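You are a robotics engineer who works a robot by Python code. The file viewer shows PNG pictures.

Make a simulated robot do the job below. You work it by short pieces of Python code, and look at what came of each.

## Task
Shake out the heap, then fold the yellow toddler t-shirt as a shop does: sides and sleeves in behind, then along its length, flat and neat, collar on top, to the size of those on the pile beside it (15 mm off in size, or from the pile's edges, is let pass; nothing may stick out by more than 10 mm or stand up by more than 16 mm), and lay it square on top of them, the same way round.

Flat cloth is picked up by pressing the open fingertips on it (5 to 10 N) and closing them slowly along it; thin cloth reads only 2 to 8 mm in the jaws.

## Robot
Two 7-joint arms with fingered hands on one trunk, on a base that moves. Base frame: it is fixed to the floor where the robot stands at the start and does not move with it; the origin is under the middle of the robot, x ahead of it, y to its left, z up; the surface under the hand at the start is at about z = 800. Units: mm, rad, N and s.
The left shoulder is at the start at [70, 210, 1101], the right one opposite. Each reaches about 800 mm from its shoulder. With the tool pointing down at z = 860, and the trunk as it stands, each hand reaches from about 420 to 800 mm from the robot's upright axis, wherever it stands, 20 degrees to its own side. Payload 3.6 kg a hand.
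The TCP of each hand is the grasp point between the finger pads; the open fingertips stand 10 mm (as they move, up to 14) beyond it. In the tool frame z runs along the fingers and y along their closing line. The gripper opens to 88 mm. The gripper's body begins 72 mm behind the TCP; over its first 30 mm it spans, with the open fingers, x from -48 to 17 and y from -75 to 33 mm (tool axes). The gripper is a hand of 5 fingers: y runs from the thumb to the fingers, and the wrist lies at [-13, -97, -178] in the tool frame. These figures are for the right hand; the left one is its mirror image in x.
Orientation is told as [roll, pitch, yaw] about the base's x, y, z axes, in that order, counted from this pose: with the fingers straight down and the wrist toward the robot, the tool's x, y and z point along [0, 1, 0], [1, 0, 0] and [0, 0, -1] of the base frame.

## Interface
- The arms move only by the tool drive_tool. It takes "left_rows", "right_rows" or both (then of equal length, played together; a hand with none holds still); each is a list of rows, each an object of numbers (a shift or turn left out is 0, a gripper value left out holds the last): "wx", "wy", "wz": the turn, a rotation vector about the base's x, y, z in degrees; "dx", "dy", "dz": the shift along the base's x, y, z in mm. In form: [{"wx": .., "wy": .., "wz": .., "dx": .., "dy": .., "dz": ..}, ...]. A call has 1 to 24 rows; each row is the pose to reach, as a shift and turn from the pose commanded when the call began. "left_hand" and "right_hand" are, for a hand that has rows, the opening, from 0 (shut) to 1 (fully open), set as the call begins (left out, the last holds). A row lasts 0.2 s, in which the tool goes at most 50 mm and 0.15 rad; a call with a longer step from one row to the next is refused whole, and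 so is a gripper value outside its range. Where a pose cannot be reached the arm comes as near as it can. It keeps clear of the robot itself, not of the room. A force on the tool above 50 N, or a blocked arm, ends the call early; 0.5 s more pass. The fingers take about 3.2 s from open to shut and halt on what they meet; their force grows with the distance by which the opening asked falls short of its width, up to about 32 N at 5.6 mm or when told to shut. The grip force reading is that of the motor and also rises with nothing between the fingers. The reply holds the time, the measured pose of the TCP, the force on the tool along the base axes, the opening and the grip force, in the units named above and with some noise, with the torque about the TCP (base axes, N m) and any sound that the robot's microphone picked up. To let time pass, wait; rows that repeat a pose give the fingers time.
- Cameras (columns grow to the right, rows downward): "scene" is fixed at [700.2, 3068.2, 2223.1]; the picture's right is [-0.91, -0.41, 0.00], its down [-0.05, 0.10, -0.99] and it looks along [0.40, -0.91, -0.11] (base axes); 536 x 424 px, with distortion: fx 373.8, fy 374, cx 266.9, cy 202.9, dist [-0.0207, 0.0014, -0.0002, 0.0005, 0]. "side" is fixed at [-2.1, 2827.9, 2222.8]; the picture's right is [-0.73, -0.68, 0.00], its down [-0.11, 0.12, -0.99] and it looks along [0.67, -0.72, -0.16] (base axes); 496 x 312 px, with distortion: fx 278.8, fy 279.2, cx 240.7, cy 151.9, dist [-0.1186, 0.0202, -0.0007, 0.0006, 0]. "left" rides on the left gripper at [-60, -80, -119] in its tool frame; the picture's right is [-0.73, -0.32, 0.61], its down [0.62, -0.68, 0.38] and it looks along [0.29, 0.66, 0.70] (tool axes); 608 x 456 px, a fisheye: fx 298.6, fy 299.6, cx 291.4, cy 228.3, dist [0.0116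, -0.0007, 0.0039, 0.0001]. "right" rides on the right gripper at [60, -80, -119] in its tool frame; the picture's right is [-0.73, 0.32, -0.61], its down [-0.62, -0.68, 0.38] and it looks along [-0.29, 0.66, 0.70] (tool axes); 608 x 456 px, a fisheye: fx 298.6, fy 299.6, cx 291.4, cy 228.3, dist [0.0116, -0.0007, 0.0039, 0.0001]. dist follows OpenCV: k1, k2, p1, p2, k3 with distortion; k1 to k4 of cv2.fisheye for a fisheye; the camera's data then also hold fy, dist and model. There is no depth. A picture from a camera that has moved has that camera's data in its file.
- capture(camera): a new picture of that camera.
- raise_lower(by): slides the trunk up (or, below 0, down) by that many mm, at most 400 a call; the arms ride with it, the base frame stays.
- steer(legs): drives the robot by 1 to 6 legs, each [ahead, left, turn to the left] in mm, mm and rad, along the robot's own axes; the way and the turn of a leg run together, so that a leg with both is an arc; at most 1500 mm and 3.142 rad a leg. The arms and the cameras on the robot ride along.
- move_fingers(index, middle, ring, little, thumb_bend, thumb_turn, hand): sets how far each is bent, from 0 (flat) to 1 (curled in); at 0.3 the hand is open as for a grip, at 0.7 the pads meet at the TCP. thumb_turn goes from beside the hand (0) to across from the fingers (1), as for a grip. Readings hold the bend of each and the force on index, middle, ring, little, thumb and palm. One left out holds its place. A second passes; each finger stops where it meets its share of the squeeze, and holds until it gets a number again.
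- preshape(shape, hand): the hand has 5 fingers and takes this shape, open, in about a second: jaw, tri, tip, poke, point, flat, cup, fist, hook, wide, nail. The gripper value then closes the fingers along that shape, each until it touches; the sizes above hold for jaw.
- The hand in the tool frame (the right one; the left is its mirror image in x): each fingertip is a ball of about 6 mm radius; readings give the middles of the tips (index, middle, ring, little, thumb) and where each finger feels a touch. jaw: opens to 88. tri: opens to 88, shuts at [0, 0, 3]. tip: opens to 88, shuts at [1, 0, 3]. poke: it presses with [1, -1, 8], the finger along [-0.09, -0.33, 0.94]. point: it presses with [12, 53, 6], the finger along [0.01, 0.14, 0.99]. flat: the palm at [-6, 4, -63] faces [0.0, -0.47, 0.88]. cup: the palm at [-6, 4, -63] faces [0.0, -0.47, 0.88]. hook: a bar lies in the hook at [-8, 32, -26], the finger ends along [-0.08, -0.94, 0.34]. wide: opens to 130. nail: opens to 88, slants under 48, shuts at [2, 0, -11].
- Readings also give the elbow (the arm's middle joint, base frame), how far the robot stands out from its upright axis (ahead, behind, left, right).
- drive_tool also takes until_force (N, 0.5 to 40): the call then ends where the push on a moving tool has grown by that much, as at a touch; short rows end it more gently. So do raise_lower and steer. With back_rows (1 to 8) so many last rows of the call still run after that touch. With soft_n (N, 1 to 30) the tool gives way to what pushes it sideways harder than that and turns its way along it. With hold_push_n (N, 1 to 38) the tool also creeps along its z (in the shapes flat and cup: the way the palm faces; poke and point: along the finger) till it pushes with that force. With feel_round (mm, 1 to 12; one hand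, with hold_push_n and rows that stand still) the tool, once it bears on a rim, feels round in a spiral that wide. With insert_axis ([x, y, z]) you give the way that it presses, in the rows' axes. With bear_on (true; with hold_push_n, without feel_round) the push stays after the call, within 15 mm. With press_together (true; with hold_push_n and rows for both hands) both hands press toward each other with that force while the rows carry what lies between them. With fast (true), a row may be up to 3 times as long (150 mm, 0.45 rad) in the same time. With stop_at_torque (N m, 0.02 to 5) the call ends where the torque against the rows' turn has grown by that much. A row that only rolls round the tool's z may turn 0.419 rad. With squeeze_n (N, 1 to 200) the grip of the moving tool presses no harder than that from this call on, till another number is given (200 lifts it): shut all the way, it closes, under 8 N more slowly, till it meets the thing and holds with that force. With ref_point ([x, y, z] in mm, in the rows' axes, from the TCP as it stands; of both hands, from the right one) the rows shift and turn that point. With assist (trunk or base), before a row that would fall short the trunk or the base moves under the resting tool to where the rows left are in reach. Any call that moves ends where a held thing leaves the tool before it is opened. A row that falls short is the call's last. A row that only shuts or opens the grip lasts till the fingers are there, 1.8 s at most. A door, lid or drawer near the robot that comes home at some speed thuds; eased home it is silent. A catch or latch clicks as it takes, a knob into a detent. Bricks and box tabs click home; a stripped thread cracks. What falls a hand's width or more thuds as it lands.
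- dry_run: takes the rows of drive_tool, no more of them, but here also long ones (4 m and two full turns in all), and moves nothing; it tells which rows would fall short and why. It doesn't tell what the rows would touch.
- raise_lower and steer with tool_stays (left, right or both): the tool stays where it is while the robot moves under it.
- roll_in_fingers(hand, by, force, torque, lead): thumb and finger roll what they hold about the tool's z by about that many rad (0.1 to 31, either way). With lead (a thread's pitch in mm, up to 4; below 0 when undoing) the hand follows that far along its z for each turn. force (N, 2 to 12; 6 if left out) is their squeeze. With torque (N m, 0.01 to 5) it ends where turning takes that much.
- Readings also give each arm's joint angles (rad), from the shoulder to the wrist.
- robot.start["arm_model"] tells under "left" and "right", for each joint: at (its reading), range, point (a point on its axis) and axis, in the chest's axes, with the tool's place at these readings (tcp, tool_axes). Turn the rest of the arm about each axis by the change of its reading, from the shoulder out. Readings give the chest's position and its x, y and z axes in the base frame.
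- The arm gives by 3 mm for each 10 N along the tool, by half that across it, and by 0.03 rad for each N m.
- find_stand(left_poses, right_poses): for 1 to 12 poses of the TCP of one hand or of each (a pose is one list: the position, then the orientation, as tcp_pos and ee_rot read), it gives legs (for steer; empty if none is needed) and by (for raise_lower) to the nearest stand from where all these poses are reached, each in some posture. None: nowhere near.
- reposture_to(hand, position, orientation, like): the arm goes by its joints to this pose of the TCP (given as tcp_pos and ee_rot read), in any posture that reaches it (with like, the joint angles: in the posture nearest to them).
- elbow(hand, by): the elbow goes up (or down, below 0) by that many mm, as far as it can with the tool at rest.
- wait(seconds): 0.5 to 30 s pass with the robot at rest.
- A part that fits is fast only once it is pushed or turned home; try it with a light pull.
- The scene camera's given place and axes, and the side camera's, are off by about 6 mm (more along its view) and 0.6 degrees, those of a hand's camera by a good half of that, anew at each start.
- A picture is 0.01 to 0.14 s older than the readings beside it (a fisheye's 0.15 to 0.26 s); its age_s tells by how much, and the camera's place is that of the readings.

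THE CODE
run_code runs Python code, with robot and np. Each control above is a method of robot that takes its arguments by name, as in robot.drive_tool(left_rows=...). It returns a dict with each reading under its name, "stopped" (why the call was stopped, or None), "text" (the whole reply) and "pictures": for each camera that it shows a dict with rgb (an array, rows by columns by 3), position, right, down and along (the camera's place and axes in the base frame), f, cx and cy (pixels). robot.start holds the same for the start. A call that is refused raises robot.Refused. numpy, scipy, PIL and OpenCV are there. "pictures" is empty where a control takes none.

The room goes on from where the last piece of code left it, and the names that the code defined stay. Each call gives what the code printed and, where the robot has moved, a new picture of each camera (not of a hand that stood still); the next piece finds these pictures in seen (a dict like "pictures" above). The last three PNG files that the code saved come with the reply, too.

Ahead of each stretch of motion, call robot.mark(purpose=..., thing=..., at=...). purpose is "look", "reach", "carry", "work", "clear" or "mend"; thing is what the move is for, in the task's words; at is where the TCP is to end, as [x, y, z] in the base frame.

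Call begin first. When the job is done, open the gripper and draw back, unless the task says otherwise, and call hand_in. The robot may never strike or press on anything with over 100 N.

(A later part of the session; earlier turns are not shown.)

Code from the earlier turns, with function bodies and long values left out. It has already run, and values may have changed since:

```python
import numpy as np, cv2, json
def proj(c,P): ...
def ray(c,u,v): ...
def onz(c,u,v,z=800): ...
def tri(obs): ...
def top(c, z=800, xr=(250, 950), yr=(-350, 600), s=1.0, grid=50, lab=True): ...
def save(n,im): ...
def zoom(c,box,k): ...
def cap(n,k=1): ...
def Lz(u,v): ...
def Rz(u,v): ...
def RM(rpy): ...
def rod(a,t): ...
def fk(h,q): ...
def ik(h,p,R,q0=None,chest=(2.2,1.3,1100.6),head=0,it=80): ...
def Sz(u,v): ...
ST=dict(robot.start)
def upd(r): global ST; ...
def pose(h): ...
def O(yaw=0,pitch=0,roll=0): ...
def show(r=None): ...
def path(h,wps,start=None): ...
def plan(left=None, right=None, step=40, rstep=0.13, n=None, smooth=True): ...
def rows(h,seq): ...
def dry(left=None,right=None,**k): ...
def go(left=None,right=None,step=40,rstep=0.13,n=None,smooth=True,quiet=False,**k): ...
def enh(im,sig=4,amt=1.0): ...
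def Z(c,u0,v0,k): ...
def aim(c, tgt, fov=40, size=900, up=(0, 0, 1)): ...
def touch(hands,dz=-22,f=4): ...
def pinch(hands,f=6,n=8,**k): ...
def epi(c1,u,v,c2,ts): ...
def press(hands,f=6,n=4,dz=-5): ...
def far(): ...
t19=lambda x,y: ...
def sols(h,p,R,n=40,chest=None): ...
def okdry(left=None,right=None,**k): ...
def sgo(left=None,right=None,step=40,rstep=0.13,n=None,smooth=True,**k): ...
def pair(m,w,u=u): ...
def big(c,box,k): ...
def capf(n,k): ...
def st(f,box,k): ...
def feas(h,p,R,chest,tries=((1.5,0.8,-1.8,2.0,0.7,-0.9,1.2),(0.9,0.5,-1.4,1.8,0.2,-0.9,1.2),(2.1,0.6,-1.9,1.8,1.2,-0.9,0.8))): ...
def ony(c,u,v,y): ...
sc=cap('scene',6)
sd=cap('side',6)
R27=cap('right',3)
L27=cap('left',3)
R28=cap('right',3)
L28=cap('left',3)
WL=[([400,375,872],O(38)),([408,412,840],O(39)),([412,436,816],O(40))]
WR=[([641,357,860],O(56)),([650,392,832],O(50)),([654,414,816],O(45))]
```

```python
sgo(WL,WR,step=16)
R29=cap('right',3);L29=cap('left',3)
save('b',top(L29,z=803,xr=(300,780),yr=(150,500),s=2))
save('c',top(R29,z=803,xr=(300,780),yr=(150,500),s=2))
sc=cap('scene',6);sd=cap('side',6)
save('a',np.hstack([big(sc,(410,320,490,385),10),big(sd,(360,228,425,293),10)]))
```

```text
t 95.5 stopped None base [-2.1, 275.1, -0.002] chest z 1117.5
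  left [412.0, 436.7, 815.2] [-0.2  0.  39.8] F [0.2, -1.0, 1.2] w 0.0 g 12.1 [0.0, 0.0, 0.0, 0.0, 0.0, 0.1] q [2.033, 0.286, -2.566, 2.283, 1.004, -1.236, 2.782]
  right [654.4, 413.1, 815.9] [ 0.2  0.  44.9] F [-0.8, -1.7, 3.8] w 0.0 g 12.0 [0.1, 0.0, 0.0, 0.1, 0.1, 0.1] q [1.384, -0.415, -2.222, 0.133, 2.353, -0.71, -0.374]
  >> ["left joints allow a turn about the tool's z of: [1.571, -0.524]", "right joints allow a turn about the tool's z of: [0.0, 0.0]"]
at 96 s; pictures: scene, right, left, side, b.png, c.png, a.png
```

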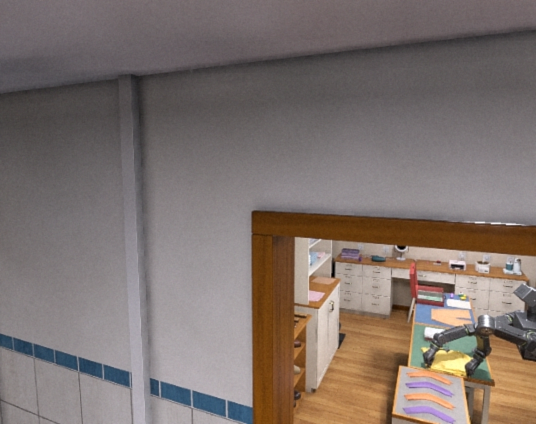

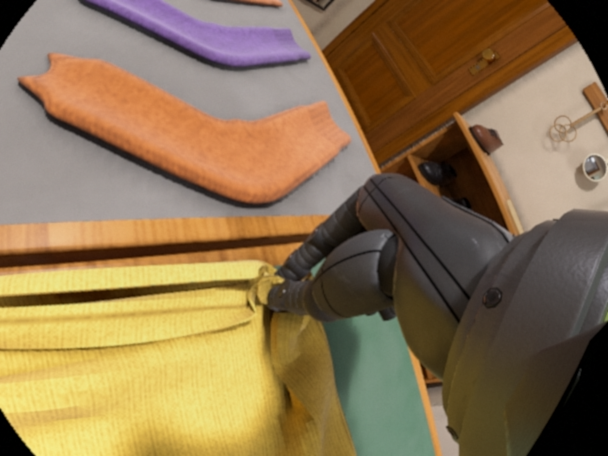

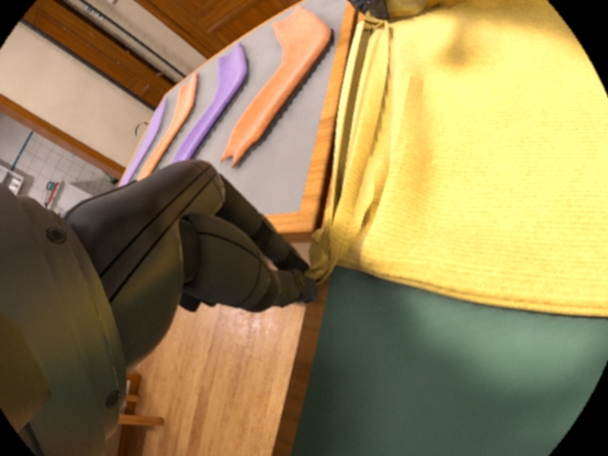

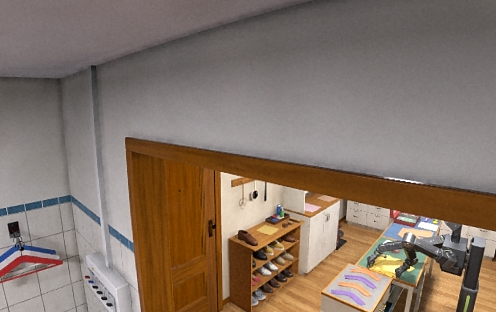

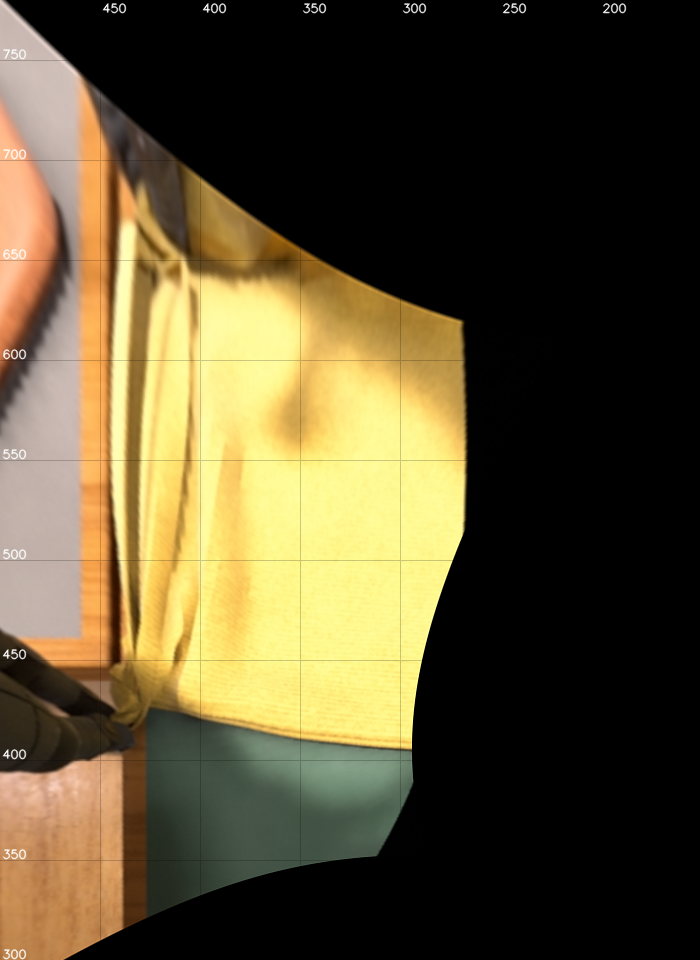

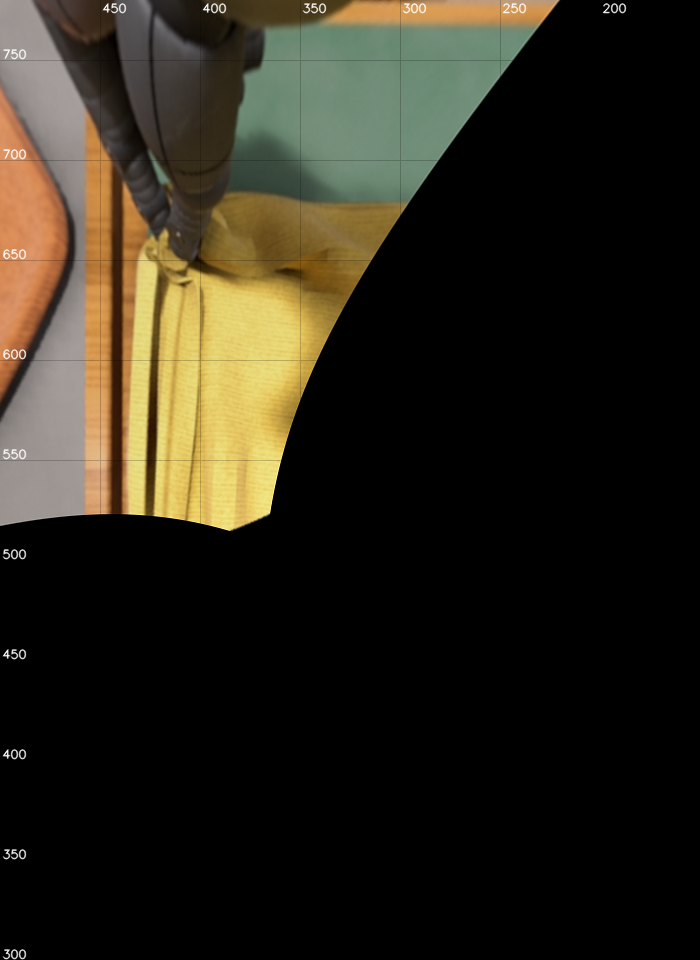

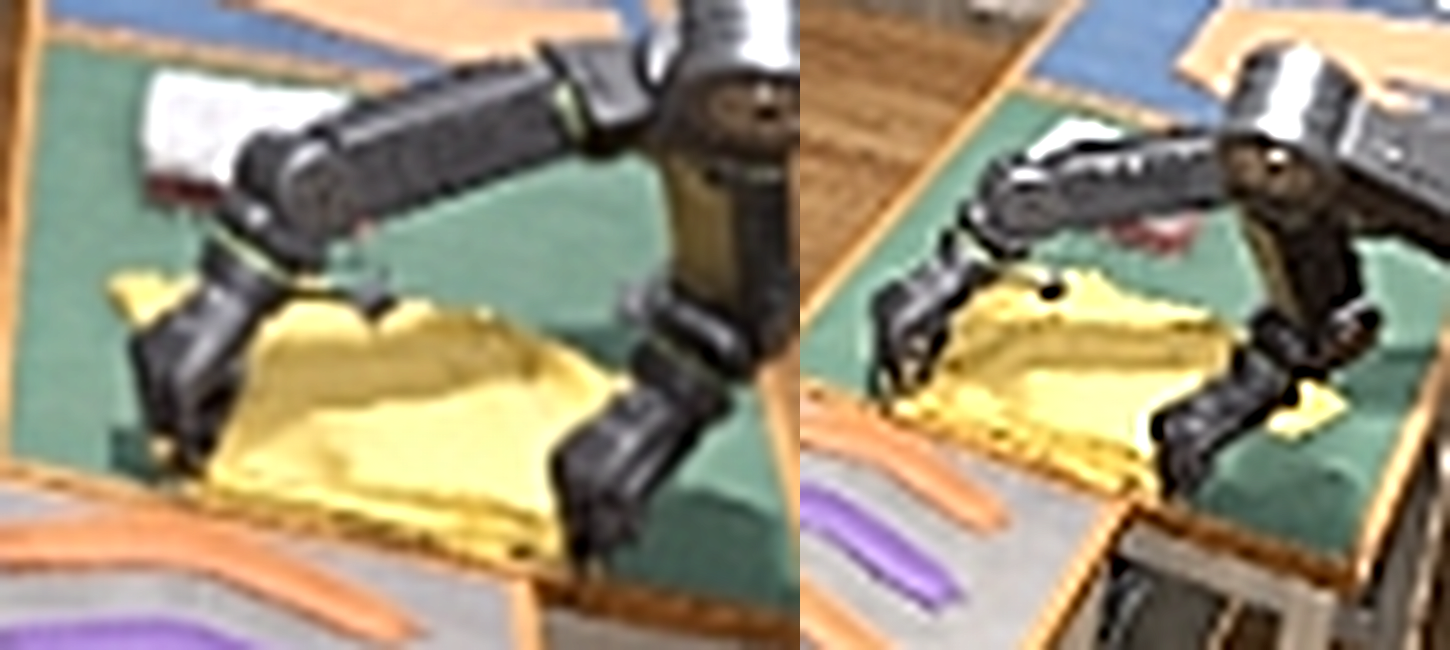

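```python
robot.mark(purpose='clear',thing='yellow t-shirt',at=[440,150,1000])
upd(robot.drive_tool(left_rows=[dict(dz=0),dict(dz=1),dict(dz=2),dict(dz=4)],right_rows=[dict(dz=0),dict(dz=1),dict(dz=2),dict(dz=4)],left_hand=0.25,right_hand=0.25)); show()
WL=[([412,432,850],O(36)),([425,425,920],O(15)),([450,420,990],O(-10))]
WR=[([648,405,850],O(44)),([590,300,940],O(30)),([480,130,1020],O(10))]
robot.mark(purpose='reach',thing='yellow t-shirt, near sleeve and hem corner',at=[350,180,812])
sgo(WL,WR,step=40,left_hand=0.42,right_hand=0.42)
R30=cap('right',4);L30=cap('left',4)
save('b',top(L30,z=803,xr=(270,800),yr=(0,500),s=2))
save('c',top(R30,z=803,xr=(270,800),yr=(0,500),s=2))
```

```text
t 99.0 stopped None base [-2.1, 275.2, -0.002] chest z 1119.2
  left [411.7, 435.8, 819.7] [-0.2 -0.1 39.8] F [0.0, -0.4, 0.3] w 24.0 g 0.0 [0.0, 0.0, 0.0, 0.0, 0.0, 0.0] q [2.04, 0.286, -2.557, 2.29, 1.014, -1.241, 2.78]
  right [655.0, 415.1, 818.4] [ 0.1 -0.1 45. ] F [-0.2, -0.3, -0.1] w 14.2 g 0.9 [0.0, 0.1, 0.0, 0.1, 0.1, 0.0] q [1.405, -0.367, -2.066, 0.239, 2.14, -0.686, -0.291]
  >> ["left joints allow a turn about the tool's z of: [1.571, -0.524]", "right joints allow a turn about the tool's z of: [0.0, 0.0]"]
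t 102.3 stopped None base [-2.2, 275.2, -0.002] chest z 1116.9
  left [450.2, 419.6, 990.0] [ 0.2  0.4 -9.5] F [0.1, -0.4, 0.3] w 36.8 g 0.1 [0.1, 0.0, 0.1, 0.1, 0.0, 0.0] q [2.316, 0.866, -2.203, 2.321, 1.236, -1.033, 1.372]
  right [478.5, 128.4, 1021.1] [ 0.   0.2 10. ] F [-0.4, -0.3, 0.3] w 36.2 g 0.0 [0.0, 0.1, 0.1, 0.0, 0.1, 0.0] q [2.316, 0.859, -2.135, 2.19, 1.363, -1.038, 1.211]
  >> ["left joints allow a turn about the tool's z of: [2.269, -1.745]", "right joints allow a turn about the tool's z of: [1.571, -1.92]"]
at 102 s; pictures: scene, right, left, side, b.png, c.png
```

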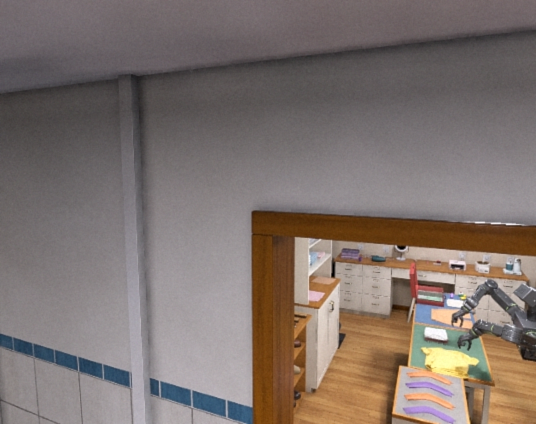

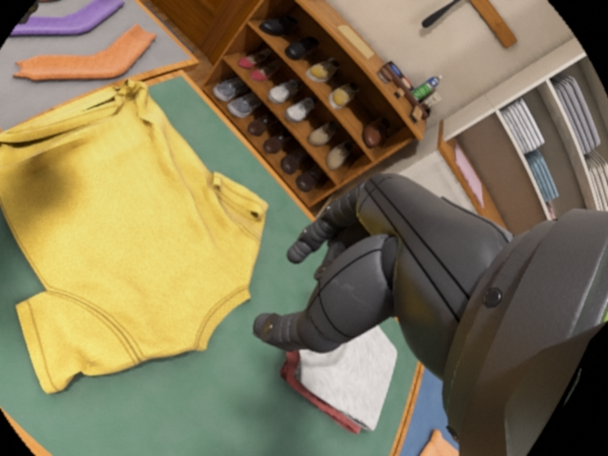

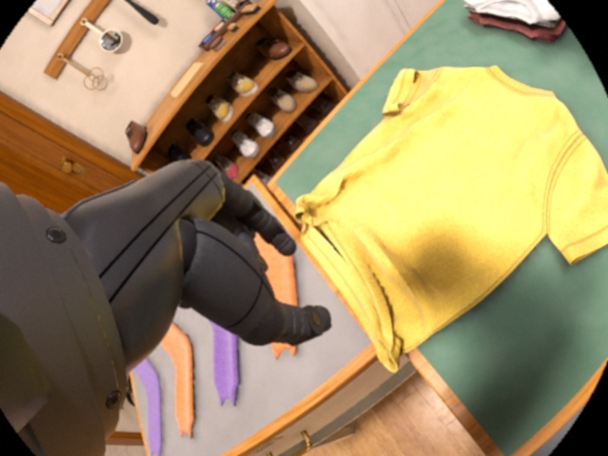

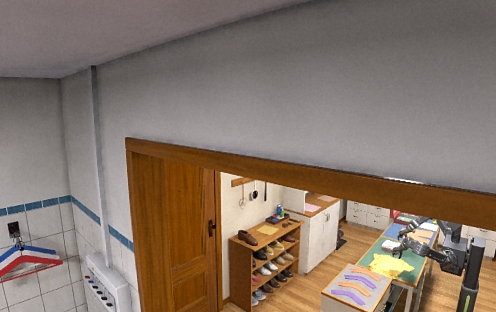

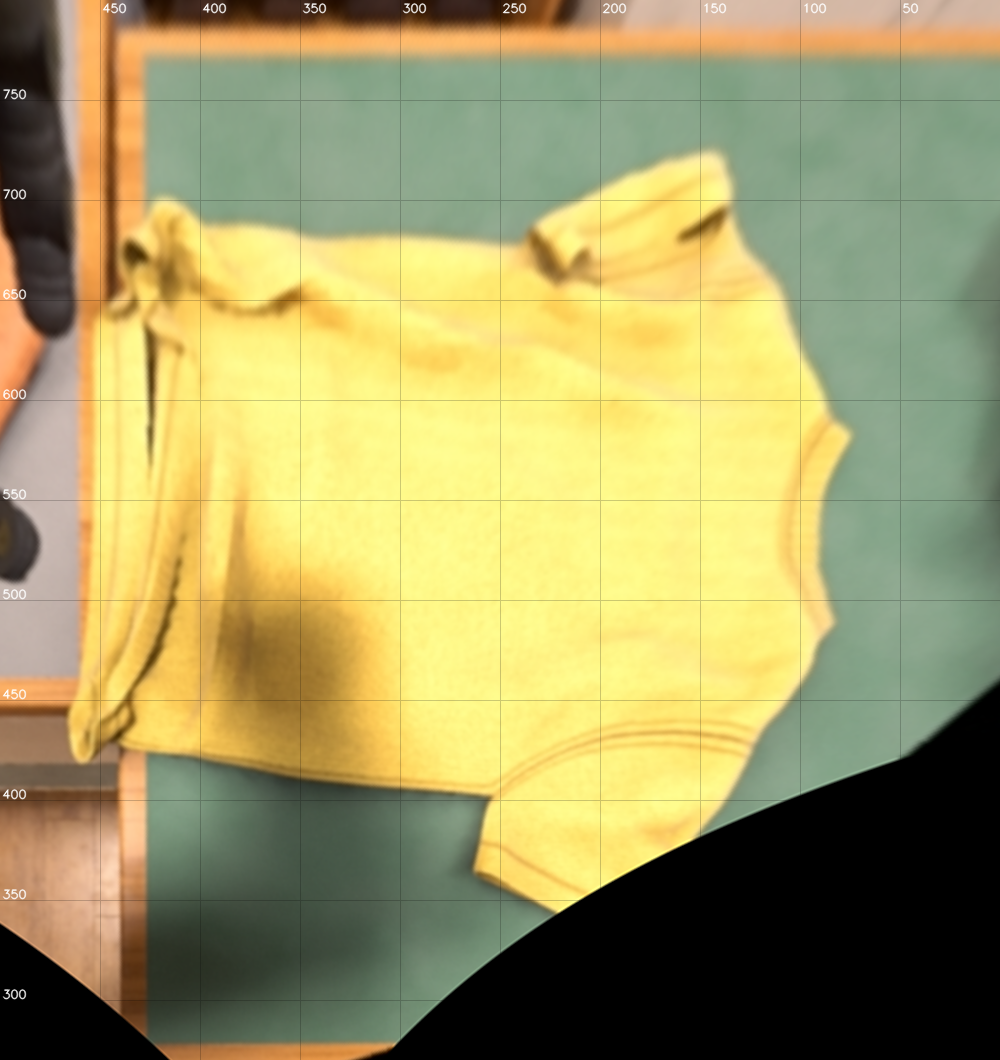

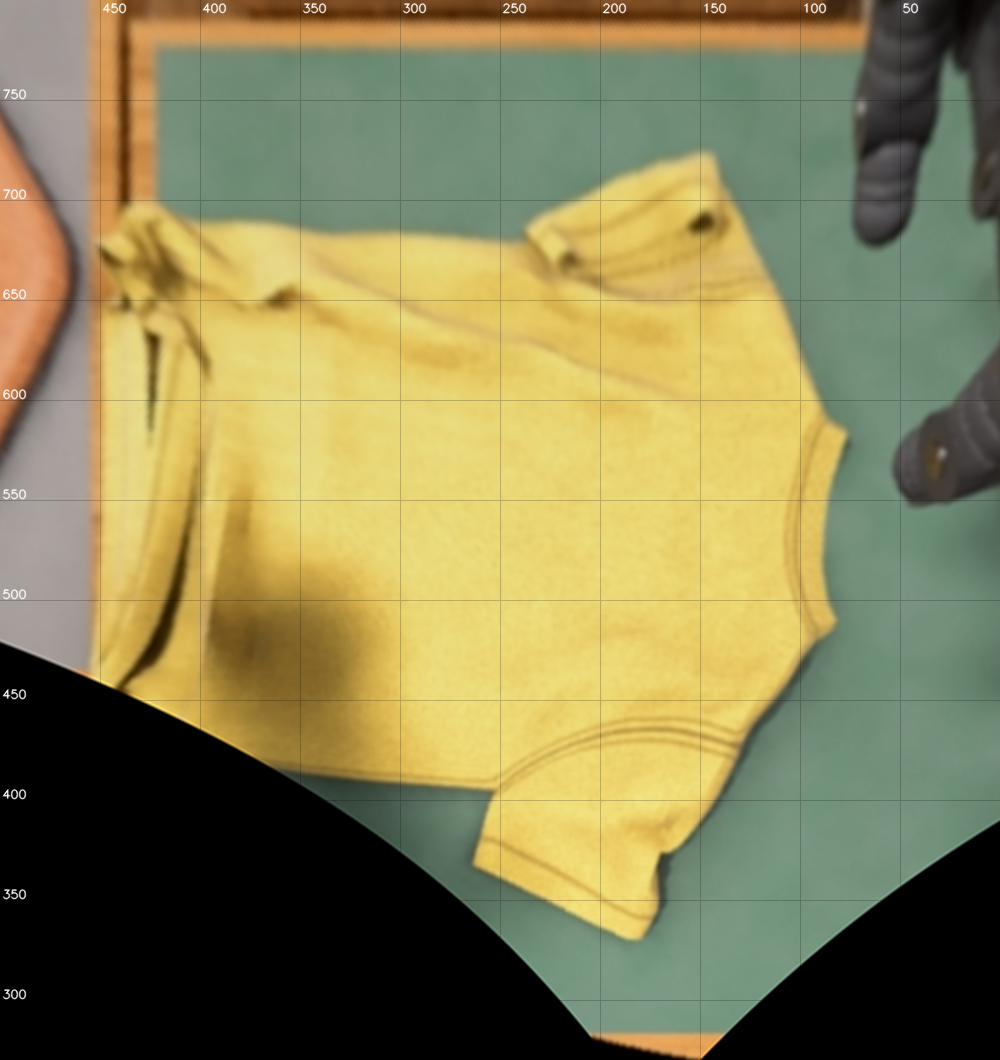

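```python
robot.mark(purpose='mend',thing='yellow t-shirt, take it by the shoulders to smooth the rolled hem',at=[655,126,812])
WL=[([430,270,940],O(-25)),([424,150,860],O(-35)),([424,147,828],O(-35))]
WR=[([600,110,950],O(18)),([655,124,860],O(22)),([655,126,828],O(22))]
print(okdry(WL,WR))
# later poses
for cz,zz in ((1117,1150),(1200,1170),(1260,1170)):
    print(cz,[feas('right',[628,395,zz],O(22,pt),(0,275,cz)) for pt in (0,-20)],[feas('left',[400,405,zz],O(-35,pt),(0,275,cz)) for pt in (0,-20)])
print(feas('left',[398,70,812],O(-35),(0,275,1117)),feas('left',[398,70,812],O(-45),(0,275,1117)),feas('right',[628,65,812],O(22),(0,275,1117)))
```

```text
True
1117 [True, True] [True, True]
1200 [True, True] [True, False]
1260 [True, True] [True, False]
True True True
at 102 s; pictures: scene, side
```

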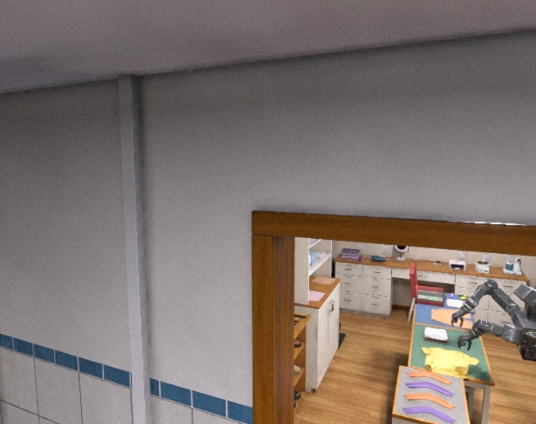

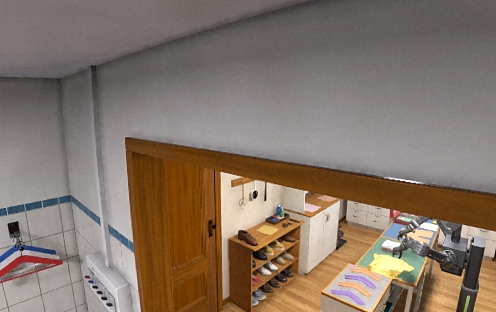

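```python
WL[-1]=([424,147,819],O(-35)); WR[-1]=([655,126,819],O(22))
sgo(WL,WR,step=35,left_hand=0.38,right_hand=0.38)
press(['left','right'],f=5,n=4,dz=-4)
R31=cap('right',3);L31=cap('left',3)
save('a',np.hstack([enh(aim(L31,[424,147,803],fov=40,size=700)['rgb']),enh(aim(R31,[655,126,803],fov=40,size=700)['rgb'])]))
print(ST['left_fingertips'],ST['right_fingertips'])
```

```text
t 105.7 stopped None base [-2.2, 275.2, -0.002] chest z 1119.1
  left [425.0, 147.5, 818.8] [  0.1  -0.3 -35.2] F [0.0, -0.3, 0.6] w 32.5 g 0.0 [0.1, 0.0, 0.0, 0.1, 0.0, 0.1] q [1.651, 0.047, -2.04, 1.847, 0.77, -0.97, 1.576]
  right [655.9, 126.5, 818.3] [ 0.1 -0.2 21.8] F [-0.2, -0.4, 0.5] w 34.5 g 0.2 [0.1, 0.1, 0.1, 0.0, 0.1, 0.0] q [1.656, 0.522, -2.142, 1.3, 1.395, -0.496, 0.62]
  >> ["left joints allow a turn about the tool's z of: [0.873, -1.222]", "right joints allow a turn about the tool's z of: [1.745, 0.0]"]
t 107.1 stopped None base [-2.1, 275.2, -0.002] chest z 1119.2
  left [424.3, 148.0, 810.8] [  0.1  -0.4 -35.2] F [0.0, -0.8, 4.8] w 33.0 g 0.2 [0.0, 0.1, 0.0, 0.1, 0.1, 0.0] q [1.628, 0.045, -2.049, 1.836, 0.745, -0.967, 1.581]
  right [656.1, 126.2, 812.2] [ 0.  -0.4 21.8] F [-1.0, -0.4, 6.0] w 32.8 g 0.1 [0.0, 0.1, 0.0, 0.0, 0.0, 0.0] q [1.637, 0.517, -2.138, 1.283, 1.388, -0.485, 0.618]
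  >> ["left joints allow a turn about the tool's z of: [0.873, -1.222]", "right joints allow a turn about the tool's z of: [1.745, 0.0]"]
[[0.6, 23.3, 4.2], [7.2, -3.0, -38.7], [21.5, -5.7, -45.3], [30.8, -6.9, -51.1], [0.4, -22.8, 1.7]] [[-0.8, 22.6, 4.2], [-8.1, -3.3, -40.1], [-21.5, -6.0, -46.2], [-31.3, -6.4, -51.4], [0.0, -24.7, 2.2]]
at 107 s; pictures: scene, right, left, side, a.png
```

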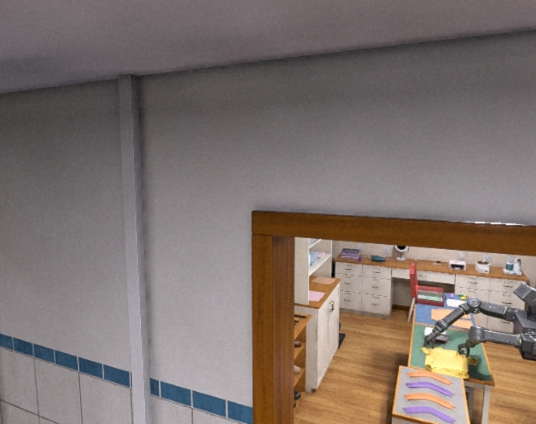

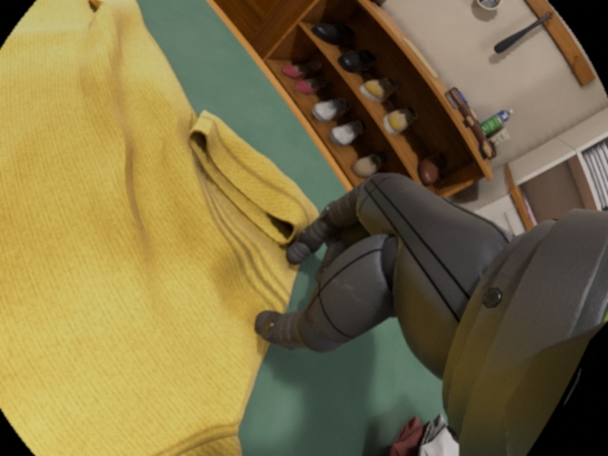

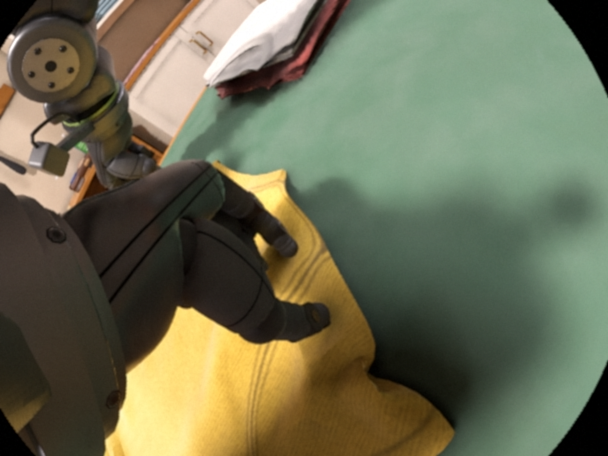

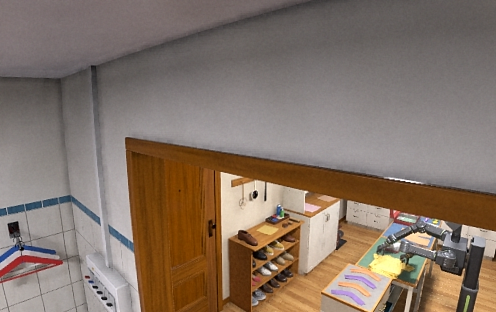

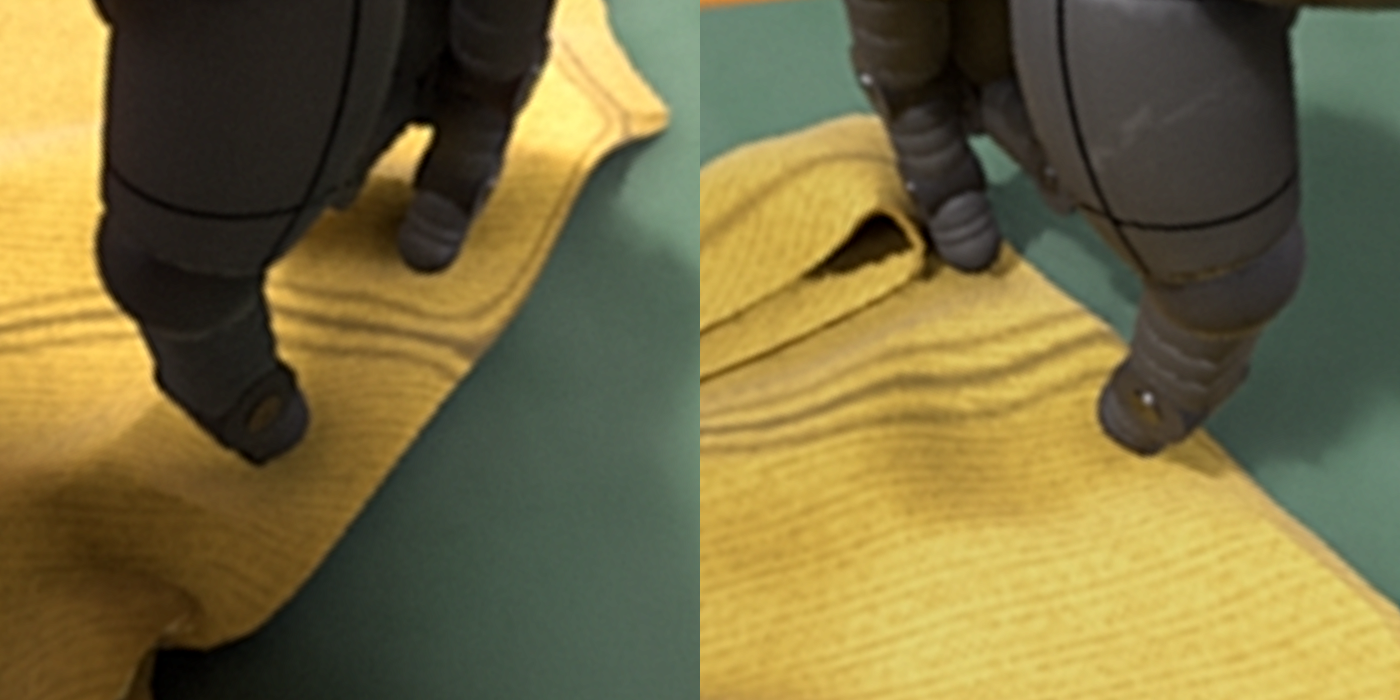

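```python
def tilt_rows(h,deg,n):
    p,R=pose(h); ax=np.cross([0,0,1.],R[:,1]); ax/=np.linalg.norm(ax)   # pitch axis
    w=ax*deg
    return [dict(wx=float(w[0]),wy=float(w[1]),wz=0)]*n
upd(robot.drive_tool(left_rows=tilt_rows('left',-2,8),right_rows=tilt_rows('right',-2,8),left_hand=0,right_hand=0,hold_push_n=5,squeeze_n=12)); show()
print(ST['left_fingertips'],ST['right_fingertips'])
R32=cap('right',2);L32=cap('left',2)
pl,Rl=pose('left');pr,Rr=pose('right')
sgo([(pl+[0,8,45],Rl)],[(pr+[0,8,45],Rr)],step=12)
R33=cap('right',2);L33=cap('left',2)
save('a',np.vstack([np.hstack([enh(aim(L32,pl,fov=35,size=600)['rgb']),enh(aim(R32,pr,fov=35,size=600)['rgb'])]),np.hstack([enh(aim(L33,pose('left')[0],fov=45,size=600)['rgb']),enh(aim(R33,pose('right')[0],fov=45,size=600)['rgb'])])]))
```

```text
t 109.3 stopped None base [-2.1, 275.2, -0.002] chest z 1119.1
  left [424.3, 148.0, 811.7] [  0.1  -2.2 -35.2] F [-0.3, 0.1, 4.5] w 0.0 g 12.2 [0.1, 0.0, 0.1, 0.0, 0.1, 0.0] q [1.62, 0.054, -2.049, 1.855, 0.689, -0.984, 1.611]
  right [655.3, 126.5, 812.7] [-0.3 -1.9 21.8] F [-1.3, 0.1, 4.3] w 0.0 g 12.8 [0.1, 0.0, 0.0, 0.0, 0.0, 0.0] q [1.641, 0.529, -2.145, 1.314, 1.302, -0.466, 0.698]
  >> ["left joints allow a turn about the tool's z of: [0.873, -1.222]", "right joints allow a turn about the tool's z of: [1.745, 0.0]"]
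[[-2.4, 1.2, 2.7], [7.4, -3.6, -43.3], [20.8, -4.9, -49.9], [30.3, -6.7, -53.1], [1.7, -10.9, 3.2]] [[2.7, -3.5, 1.1], [-6.9, -2.5, -46.1], [-19.6, -6.9, -51.4], [-30.3, -6.8, -56.0], [0.0, -15.1, 2.6]]
t 110.7 stopped None base [-2.2, 275.2, -0.002] chest z 1119.1
  left [424.3, 155.6, 856.1] [  0.1  -2.2 -35.2] F [0.0, -0.2, 0.4] w 0.0 g 12.3 [0.0, 0.1, 0.0, 0.0, 0.0, 0.0] q [1.709, 0.106, -1.983, 1.937, 0.792, -1.014, 1.564]
  right [655.5, 134.2, 855.7] [-0.4 -2.  21.9] F [-0.9, -0.2, -0.7] w 0.0 g 12.0 [0.0, 0.0, 0.0, 0.0, 0.0, 0.0] q [1.717, 0.552, -2.107, 1.377, 1.347, -0.55, 0.674]
  >> ["left joints allow a turn about the tool's z of: [0.698, -1.222]", "right joints allow a turn about the tool's z of: [1.745, 0.0]"]
at 111 s; pictures: scene, right, left, side, a.png
```

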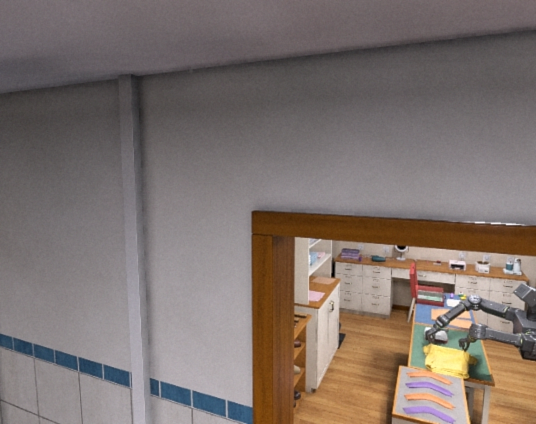

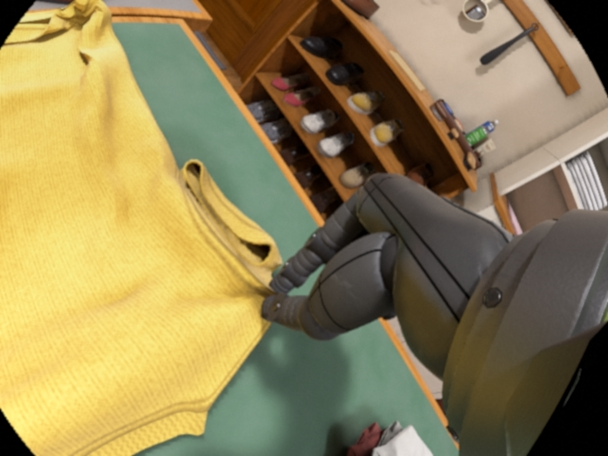

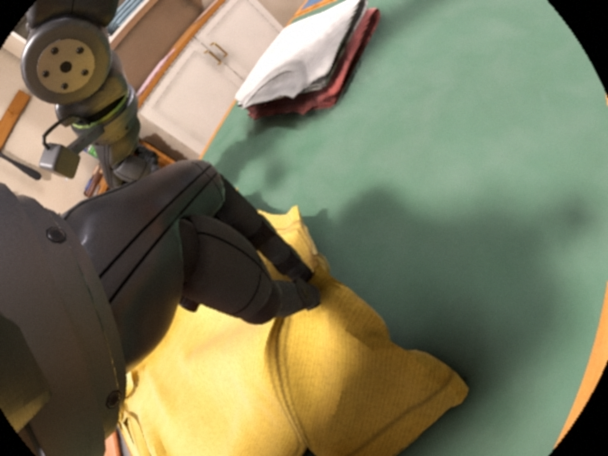

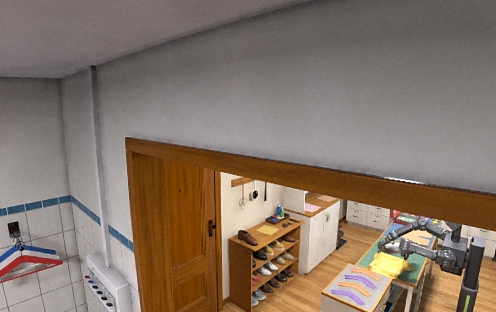

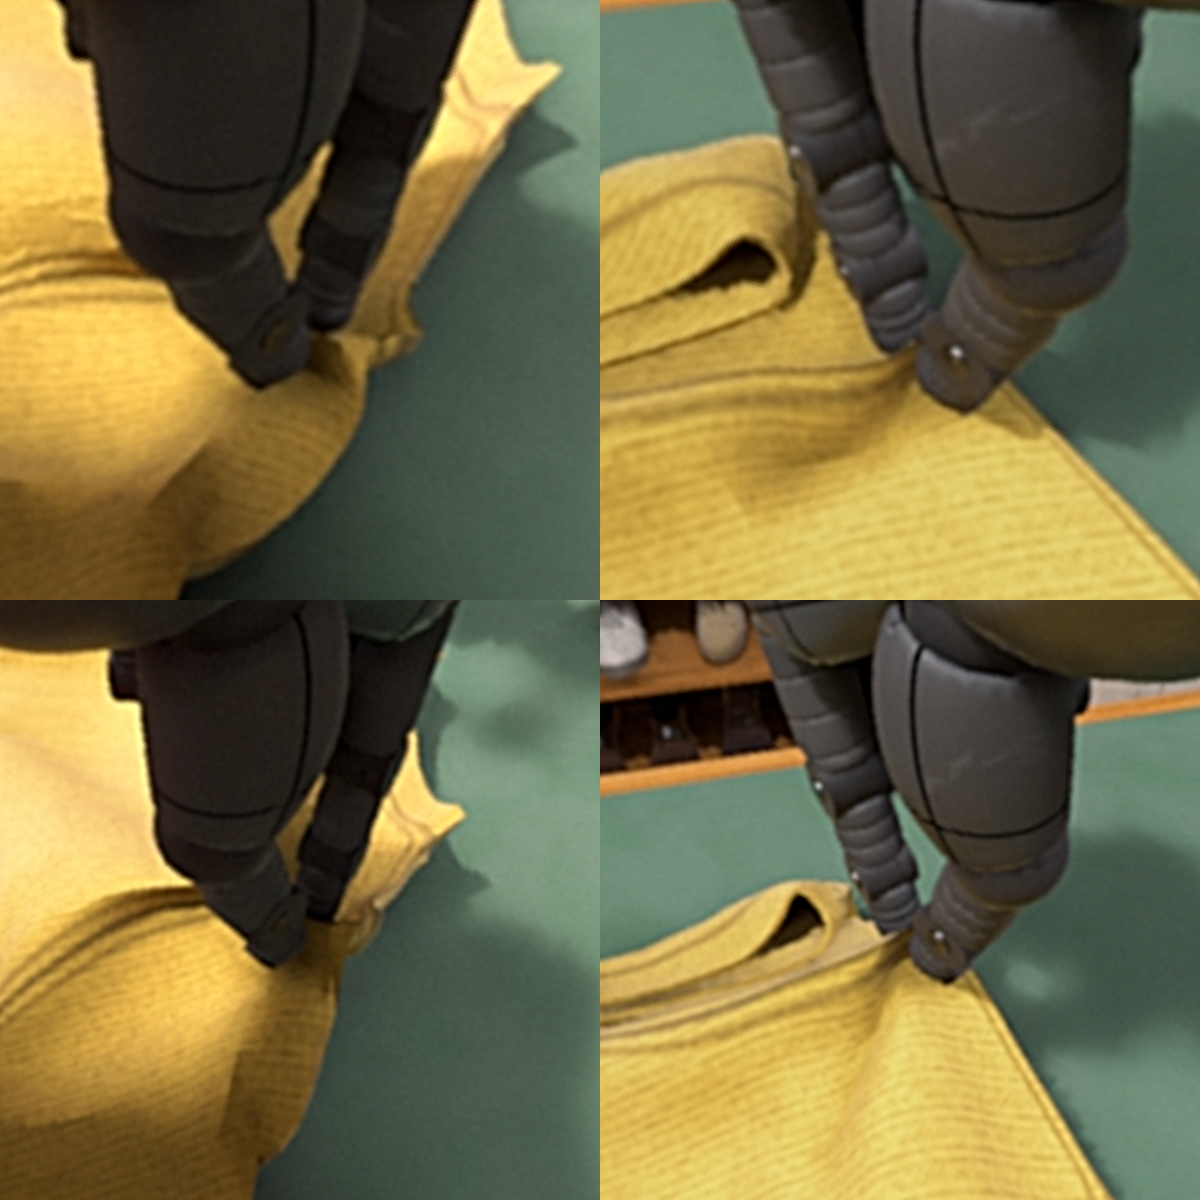

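```python
robot.mark(purpose='mend',thing='yellow t-shirt, hang it out by the shoulders',at=[632,370,1190])
WL=[([427,185,910],O(-35,-2)),([424,250,1000],O(-35,-4)),([416,330,1100],O(-35,-8)),([411,370,1184],O(-35,-10))]
WR=[([649,166,910],O(22,-2)),([646,238,1003],O(22,-4)),([638,326,1105],O(22,-10)),([633,370,1190],O(22,-14))]
sgo(WL,WR,step=26)
sc=cap('scene',6);sd=cap('side',6);R34=cap('right',2);L34=cap('left',2)
save('a',np.hstack([big(sc,(415,298,490,375),10),big(sd,(362,210,430,287),10)]))
```

```text
t 115.6 stopped None base [-2.2, 275.2, -0.002] chest z 1117.9
  left [411.1, 369.8, 1183.5] [ -0.1 -10.  -35.2] F [0.4, -0.5, -0.4] w 0.0 g 11.7 [0.0, 0.1, 0.0, 0.1, 0.1, 0.0] q [2.395, 0.939, -1.656, 2.166, 1.78, -1.127, 0.737]
  right [632.9, 369.4, 1190.1] [  0.2 -14.1  22.2] F [-0.4, 1.5, -1.0] w 0.0 g 12.3 [0.0, 0.0, 0.0, 0.0, 0.0, 0.0] q [2.166, 0.047, -1.799, 1.059, 1.628, -0.979, 0.735]
  >> ["left joints allow a turn about the tool's z of: [1.571, -1.571]", "right joints allow a turn about the tool's z of: [0.873, -0.873]"]
at 116 s; pictures: scene, right, left, side, a.png
```

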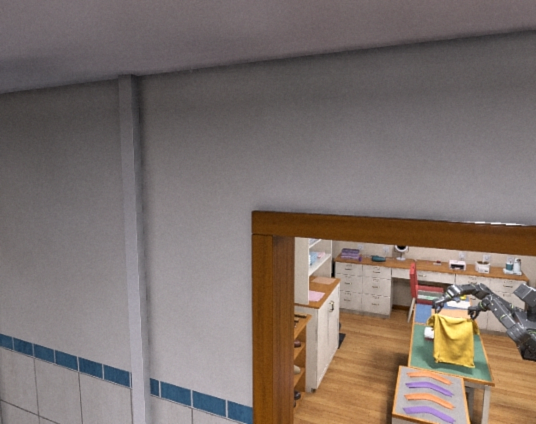

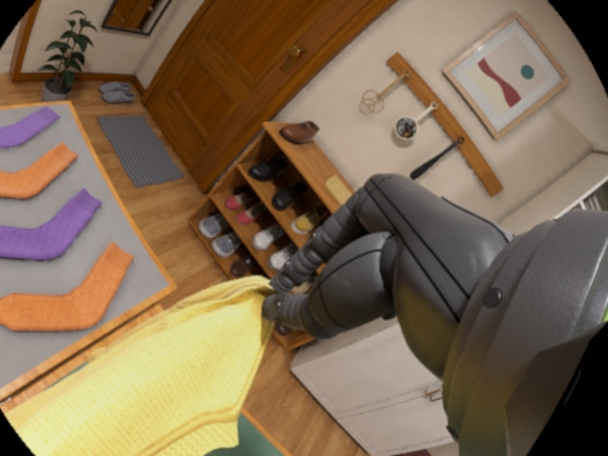

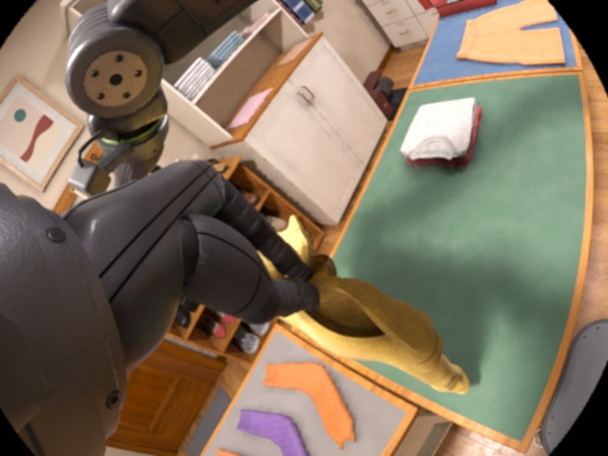

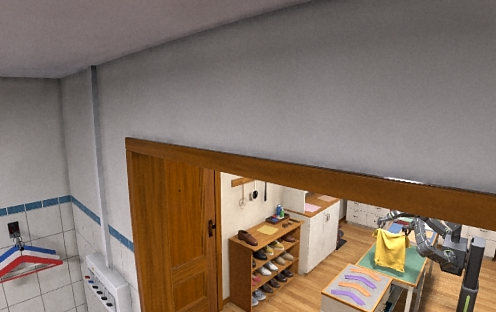

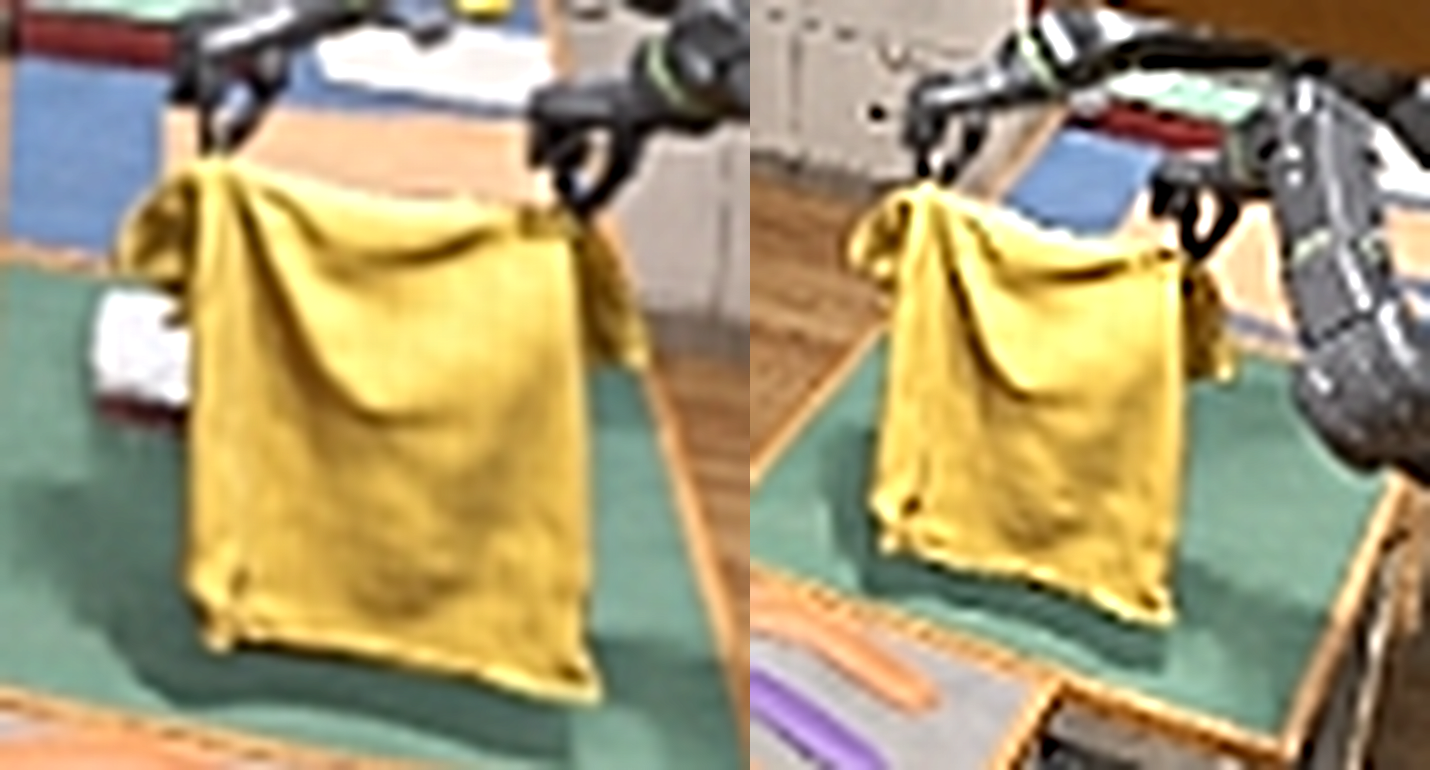

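```python
robot.mark(purpose='work',thing='yellow t-shirt, shake out the hem',at=[632,370,1190])
pl,Rl=pose('left');pr,Rr=pose('right')
offs=[(-15,30),(-50,85),(0,5),(-50,85),(0,5),(-50,85),(0,5),(0,0),(0,0),(0,0),(0,0),(0,0),(0,0)]
seqL=[(pl+[0,a_,z_],Rl) for a_,z_ in offs];seqR=[(pr+[0,a_,z_],Rr) for a_,z_ in offs]
t=robot.dry_run(left_rows=rows('left',seqL),right_rows=rows('right',seqR))['text'];print(t[:200])
if 'every row' in t:
    upd(robot.drive_tool(left_rows=rows('left',seqL),right_rows=rows('right',seqR),fast=True)); show()
sc=cap('scene',8);sd=cap('side',8);R35=cap('right',2);L35=cap('left',2)
save('a',np.hstack([big(sc,(415,298,490,375),10),big(sd,(362,210,430,287),10)]))
```

```text
every row is in reach
left fingertips at the last pose, as now bent (base frame): [[411.0, 367.0, 1181.0], [406.0, 382.0, 1231.0], [412.0, 395.0, 1237.0], [417.0, 404.0, 1241.0], [404.0, 376.0, 1179.0
t 119.5 stopped None base [-2.2, 275.2, -0.002] chest z 1117.8
  left [410.5, 369.4, 1183.4] [ -0.2 -10.  -35.2] F [0.0, 0.1, 0.0] w 0.0 g 12.3 [0.0, 0.0, 0.0, 0.0, 0.0, 0.0] q [2.395, 0.937, -1.655, 2.168, 1.778, -1.127, 0.74]
  right [632.7, 369.8, 1189.8] [  0.2 -14.1  22.2] F [0.0, 1.7, 0.0] w 0.0 g 12.1 [0.0, 0.1, 0.0, 0.0, 0.1, 0.0] q [2.173, 0.045, -1.812, 1.059, 1.639, -0.972, 0.737]
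  >> ["left joints allow a turn about the tool's z of: [1.571, -1.571]", "right joints allow a turn about the tool's z of: [0.873, -0.873]"]
at 121 s; pictures: scene, side, a.png
```

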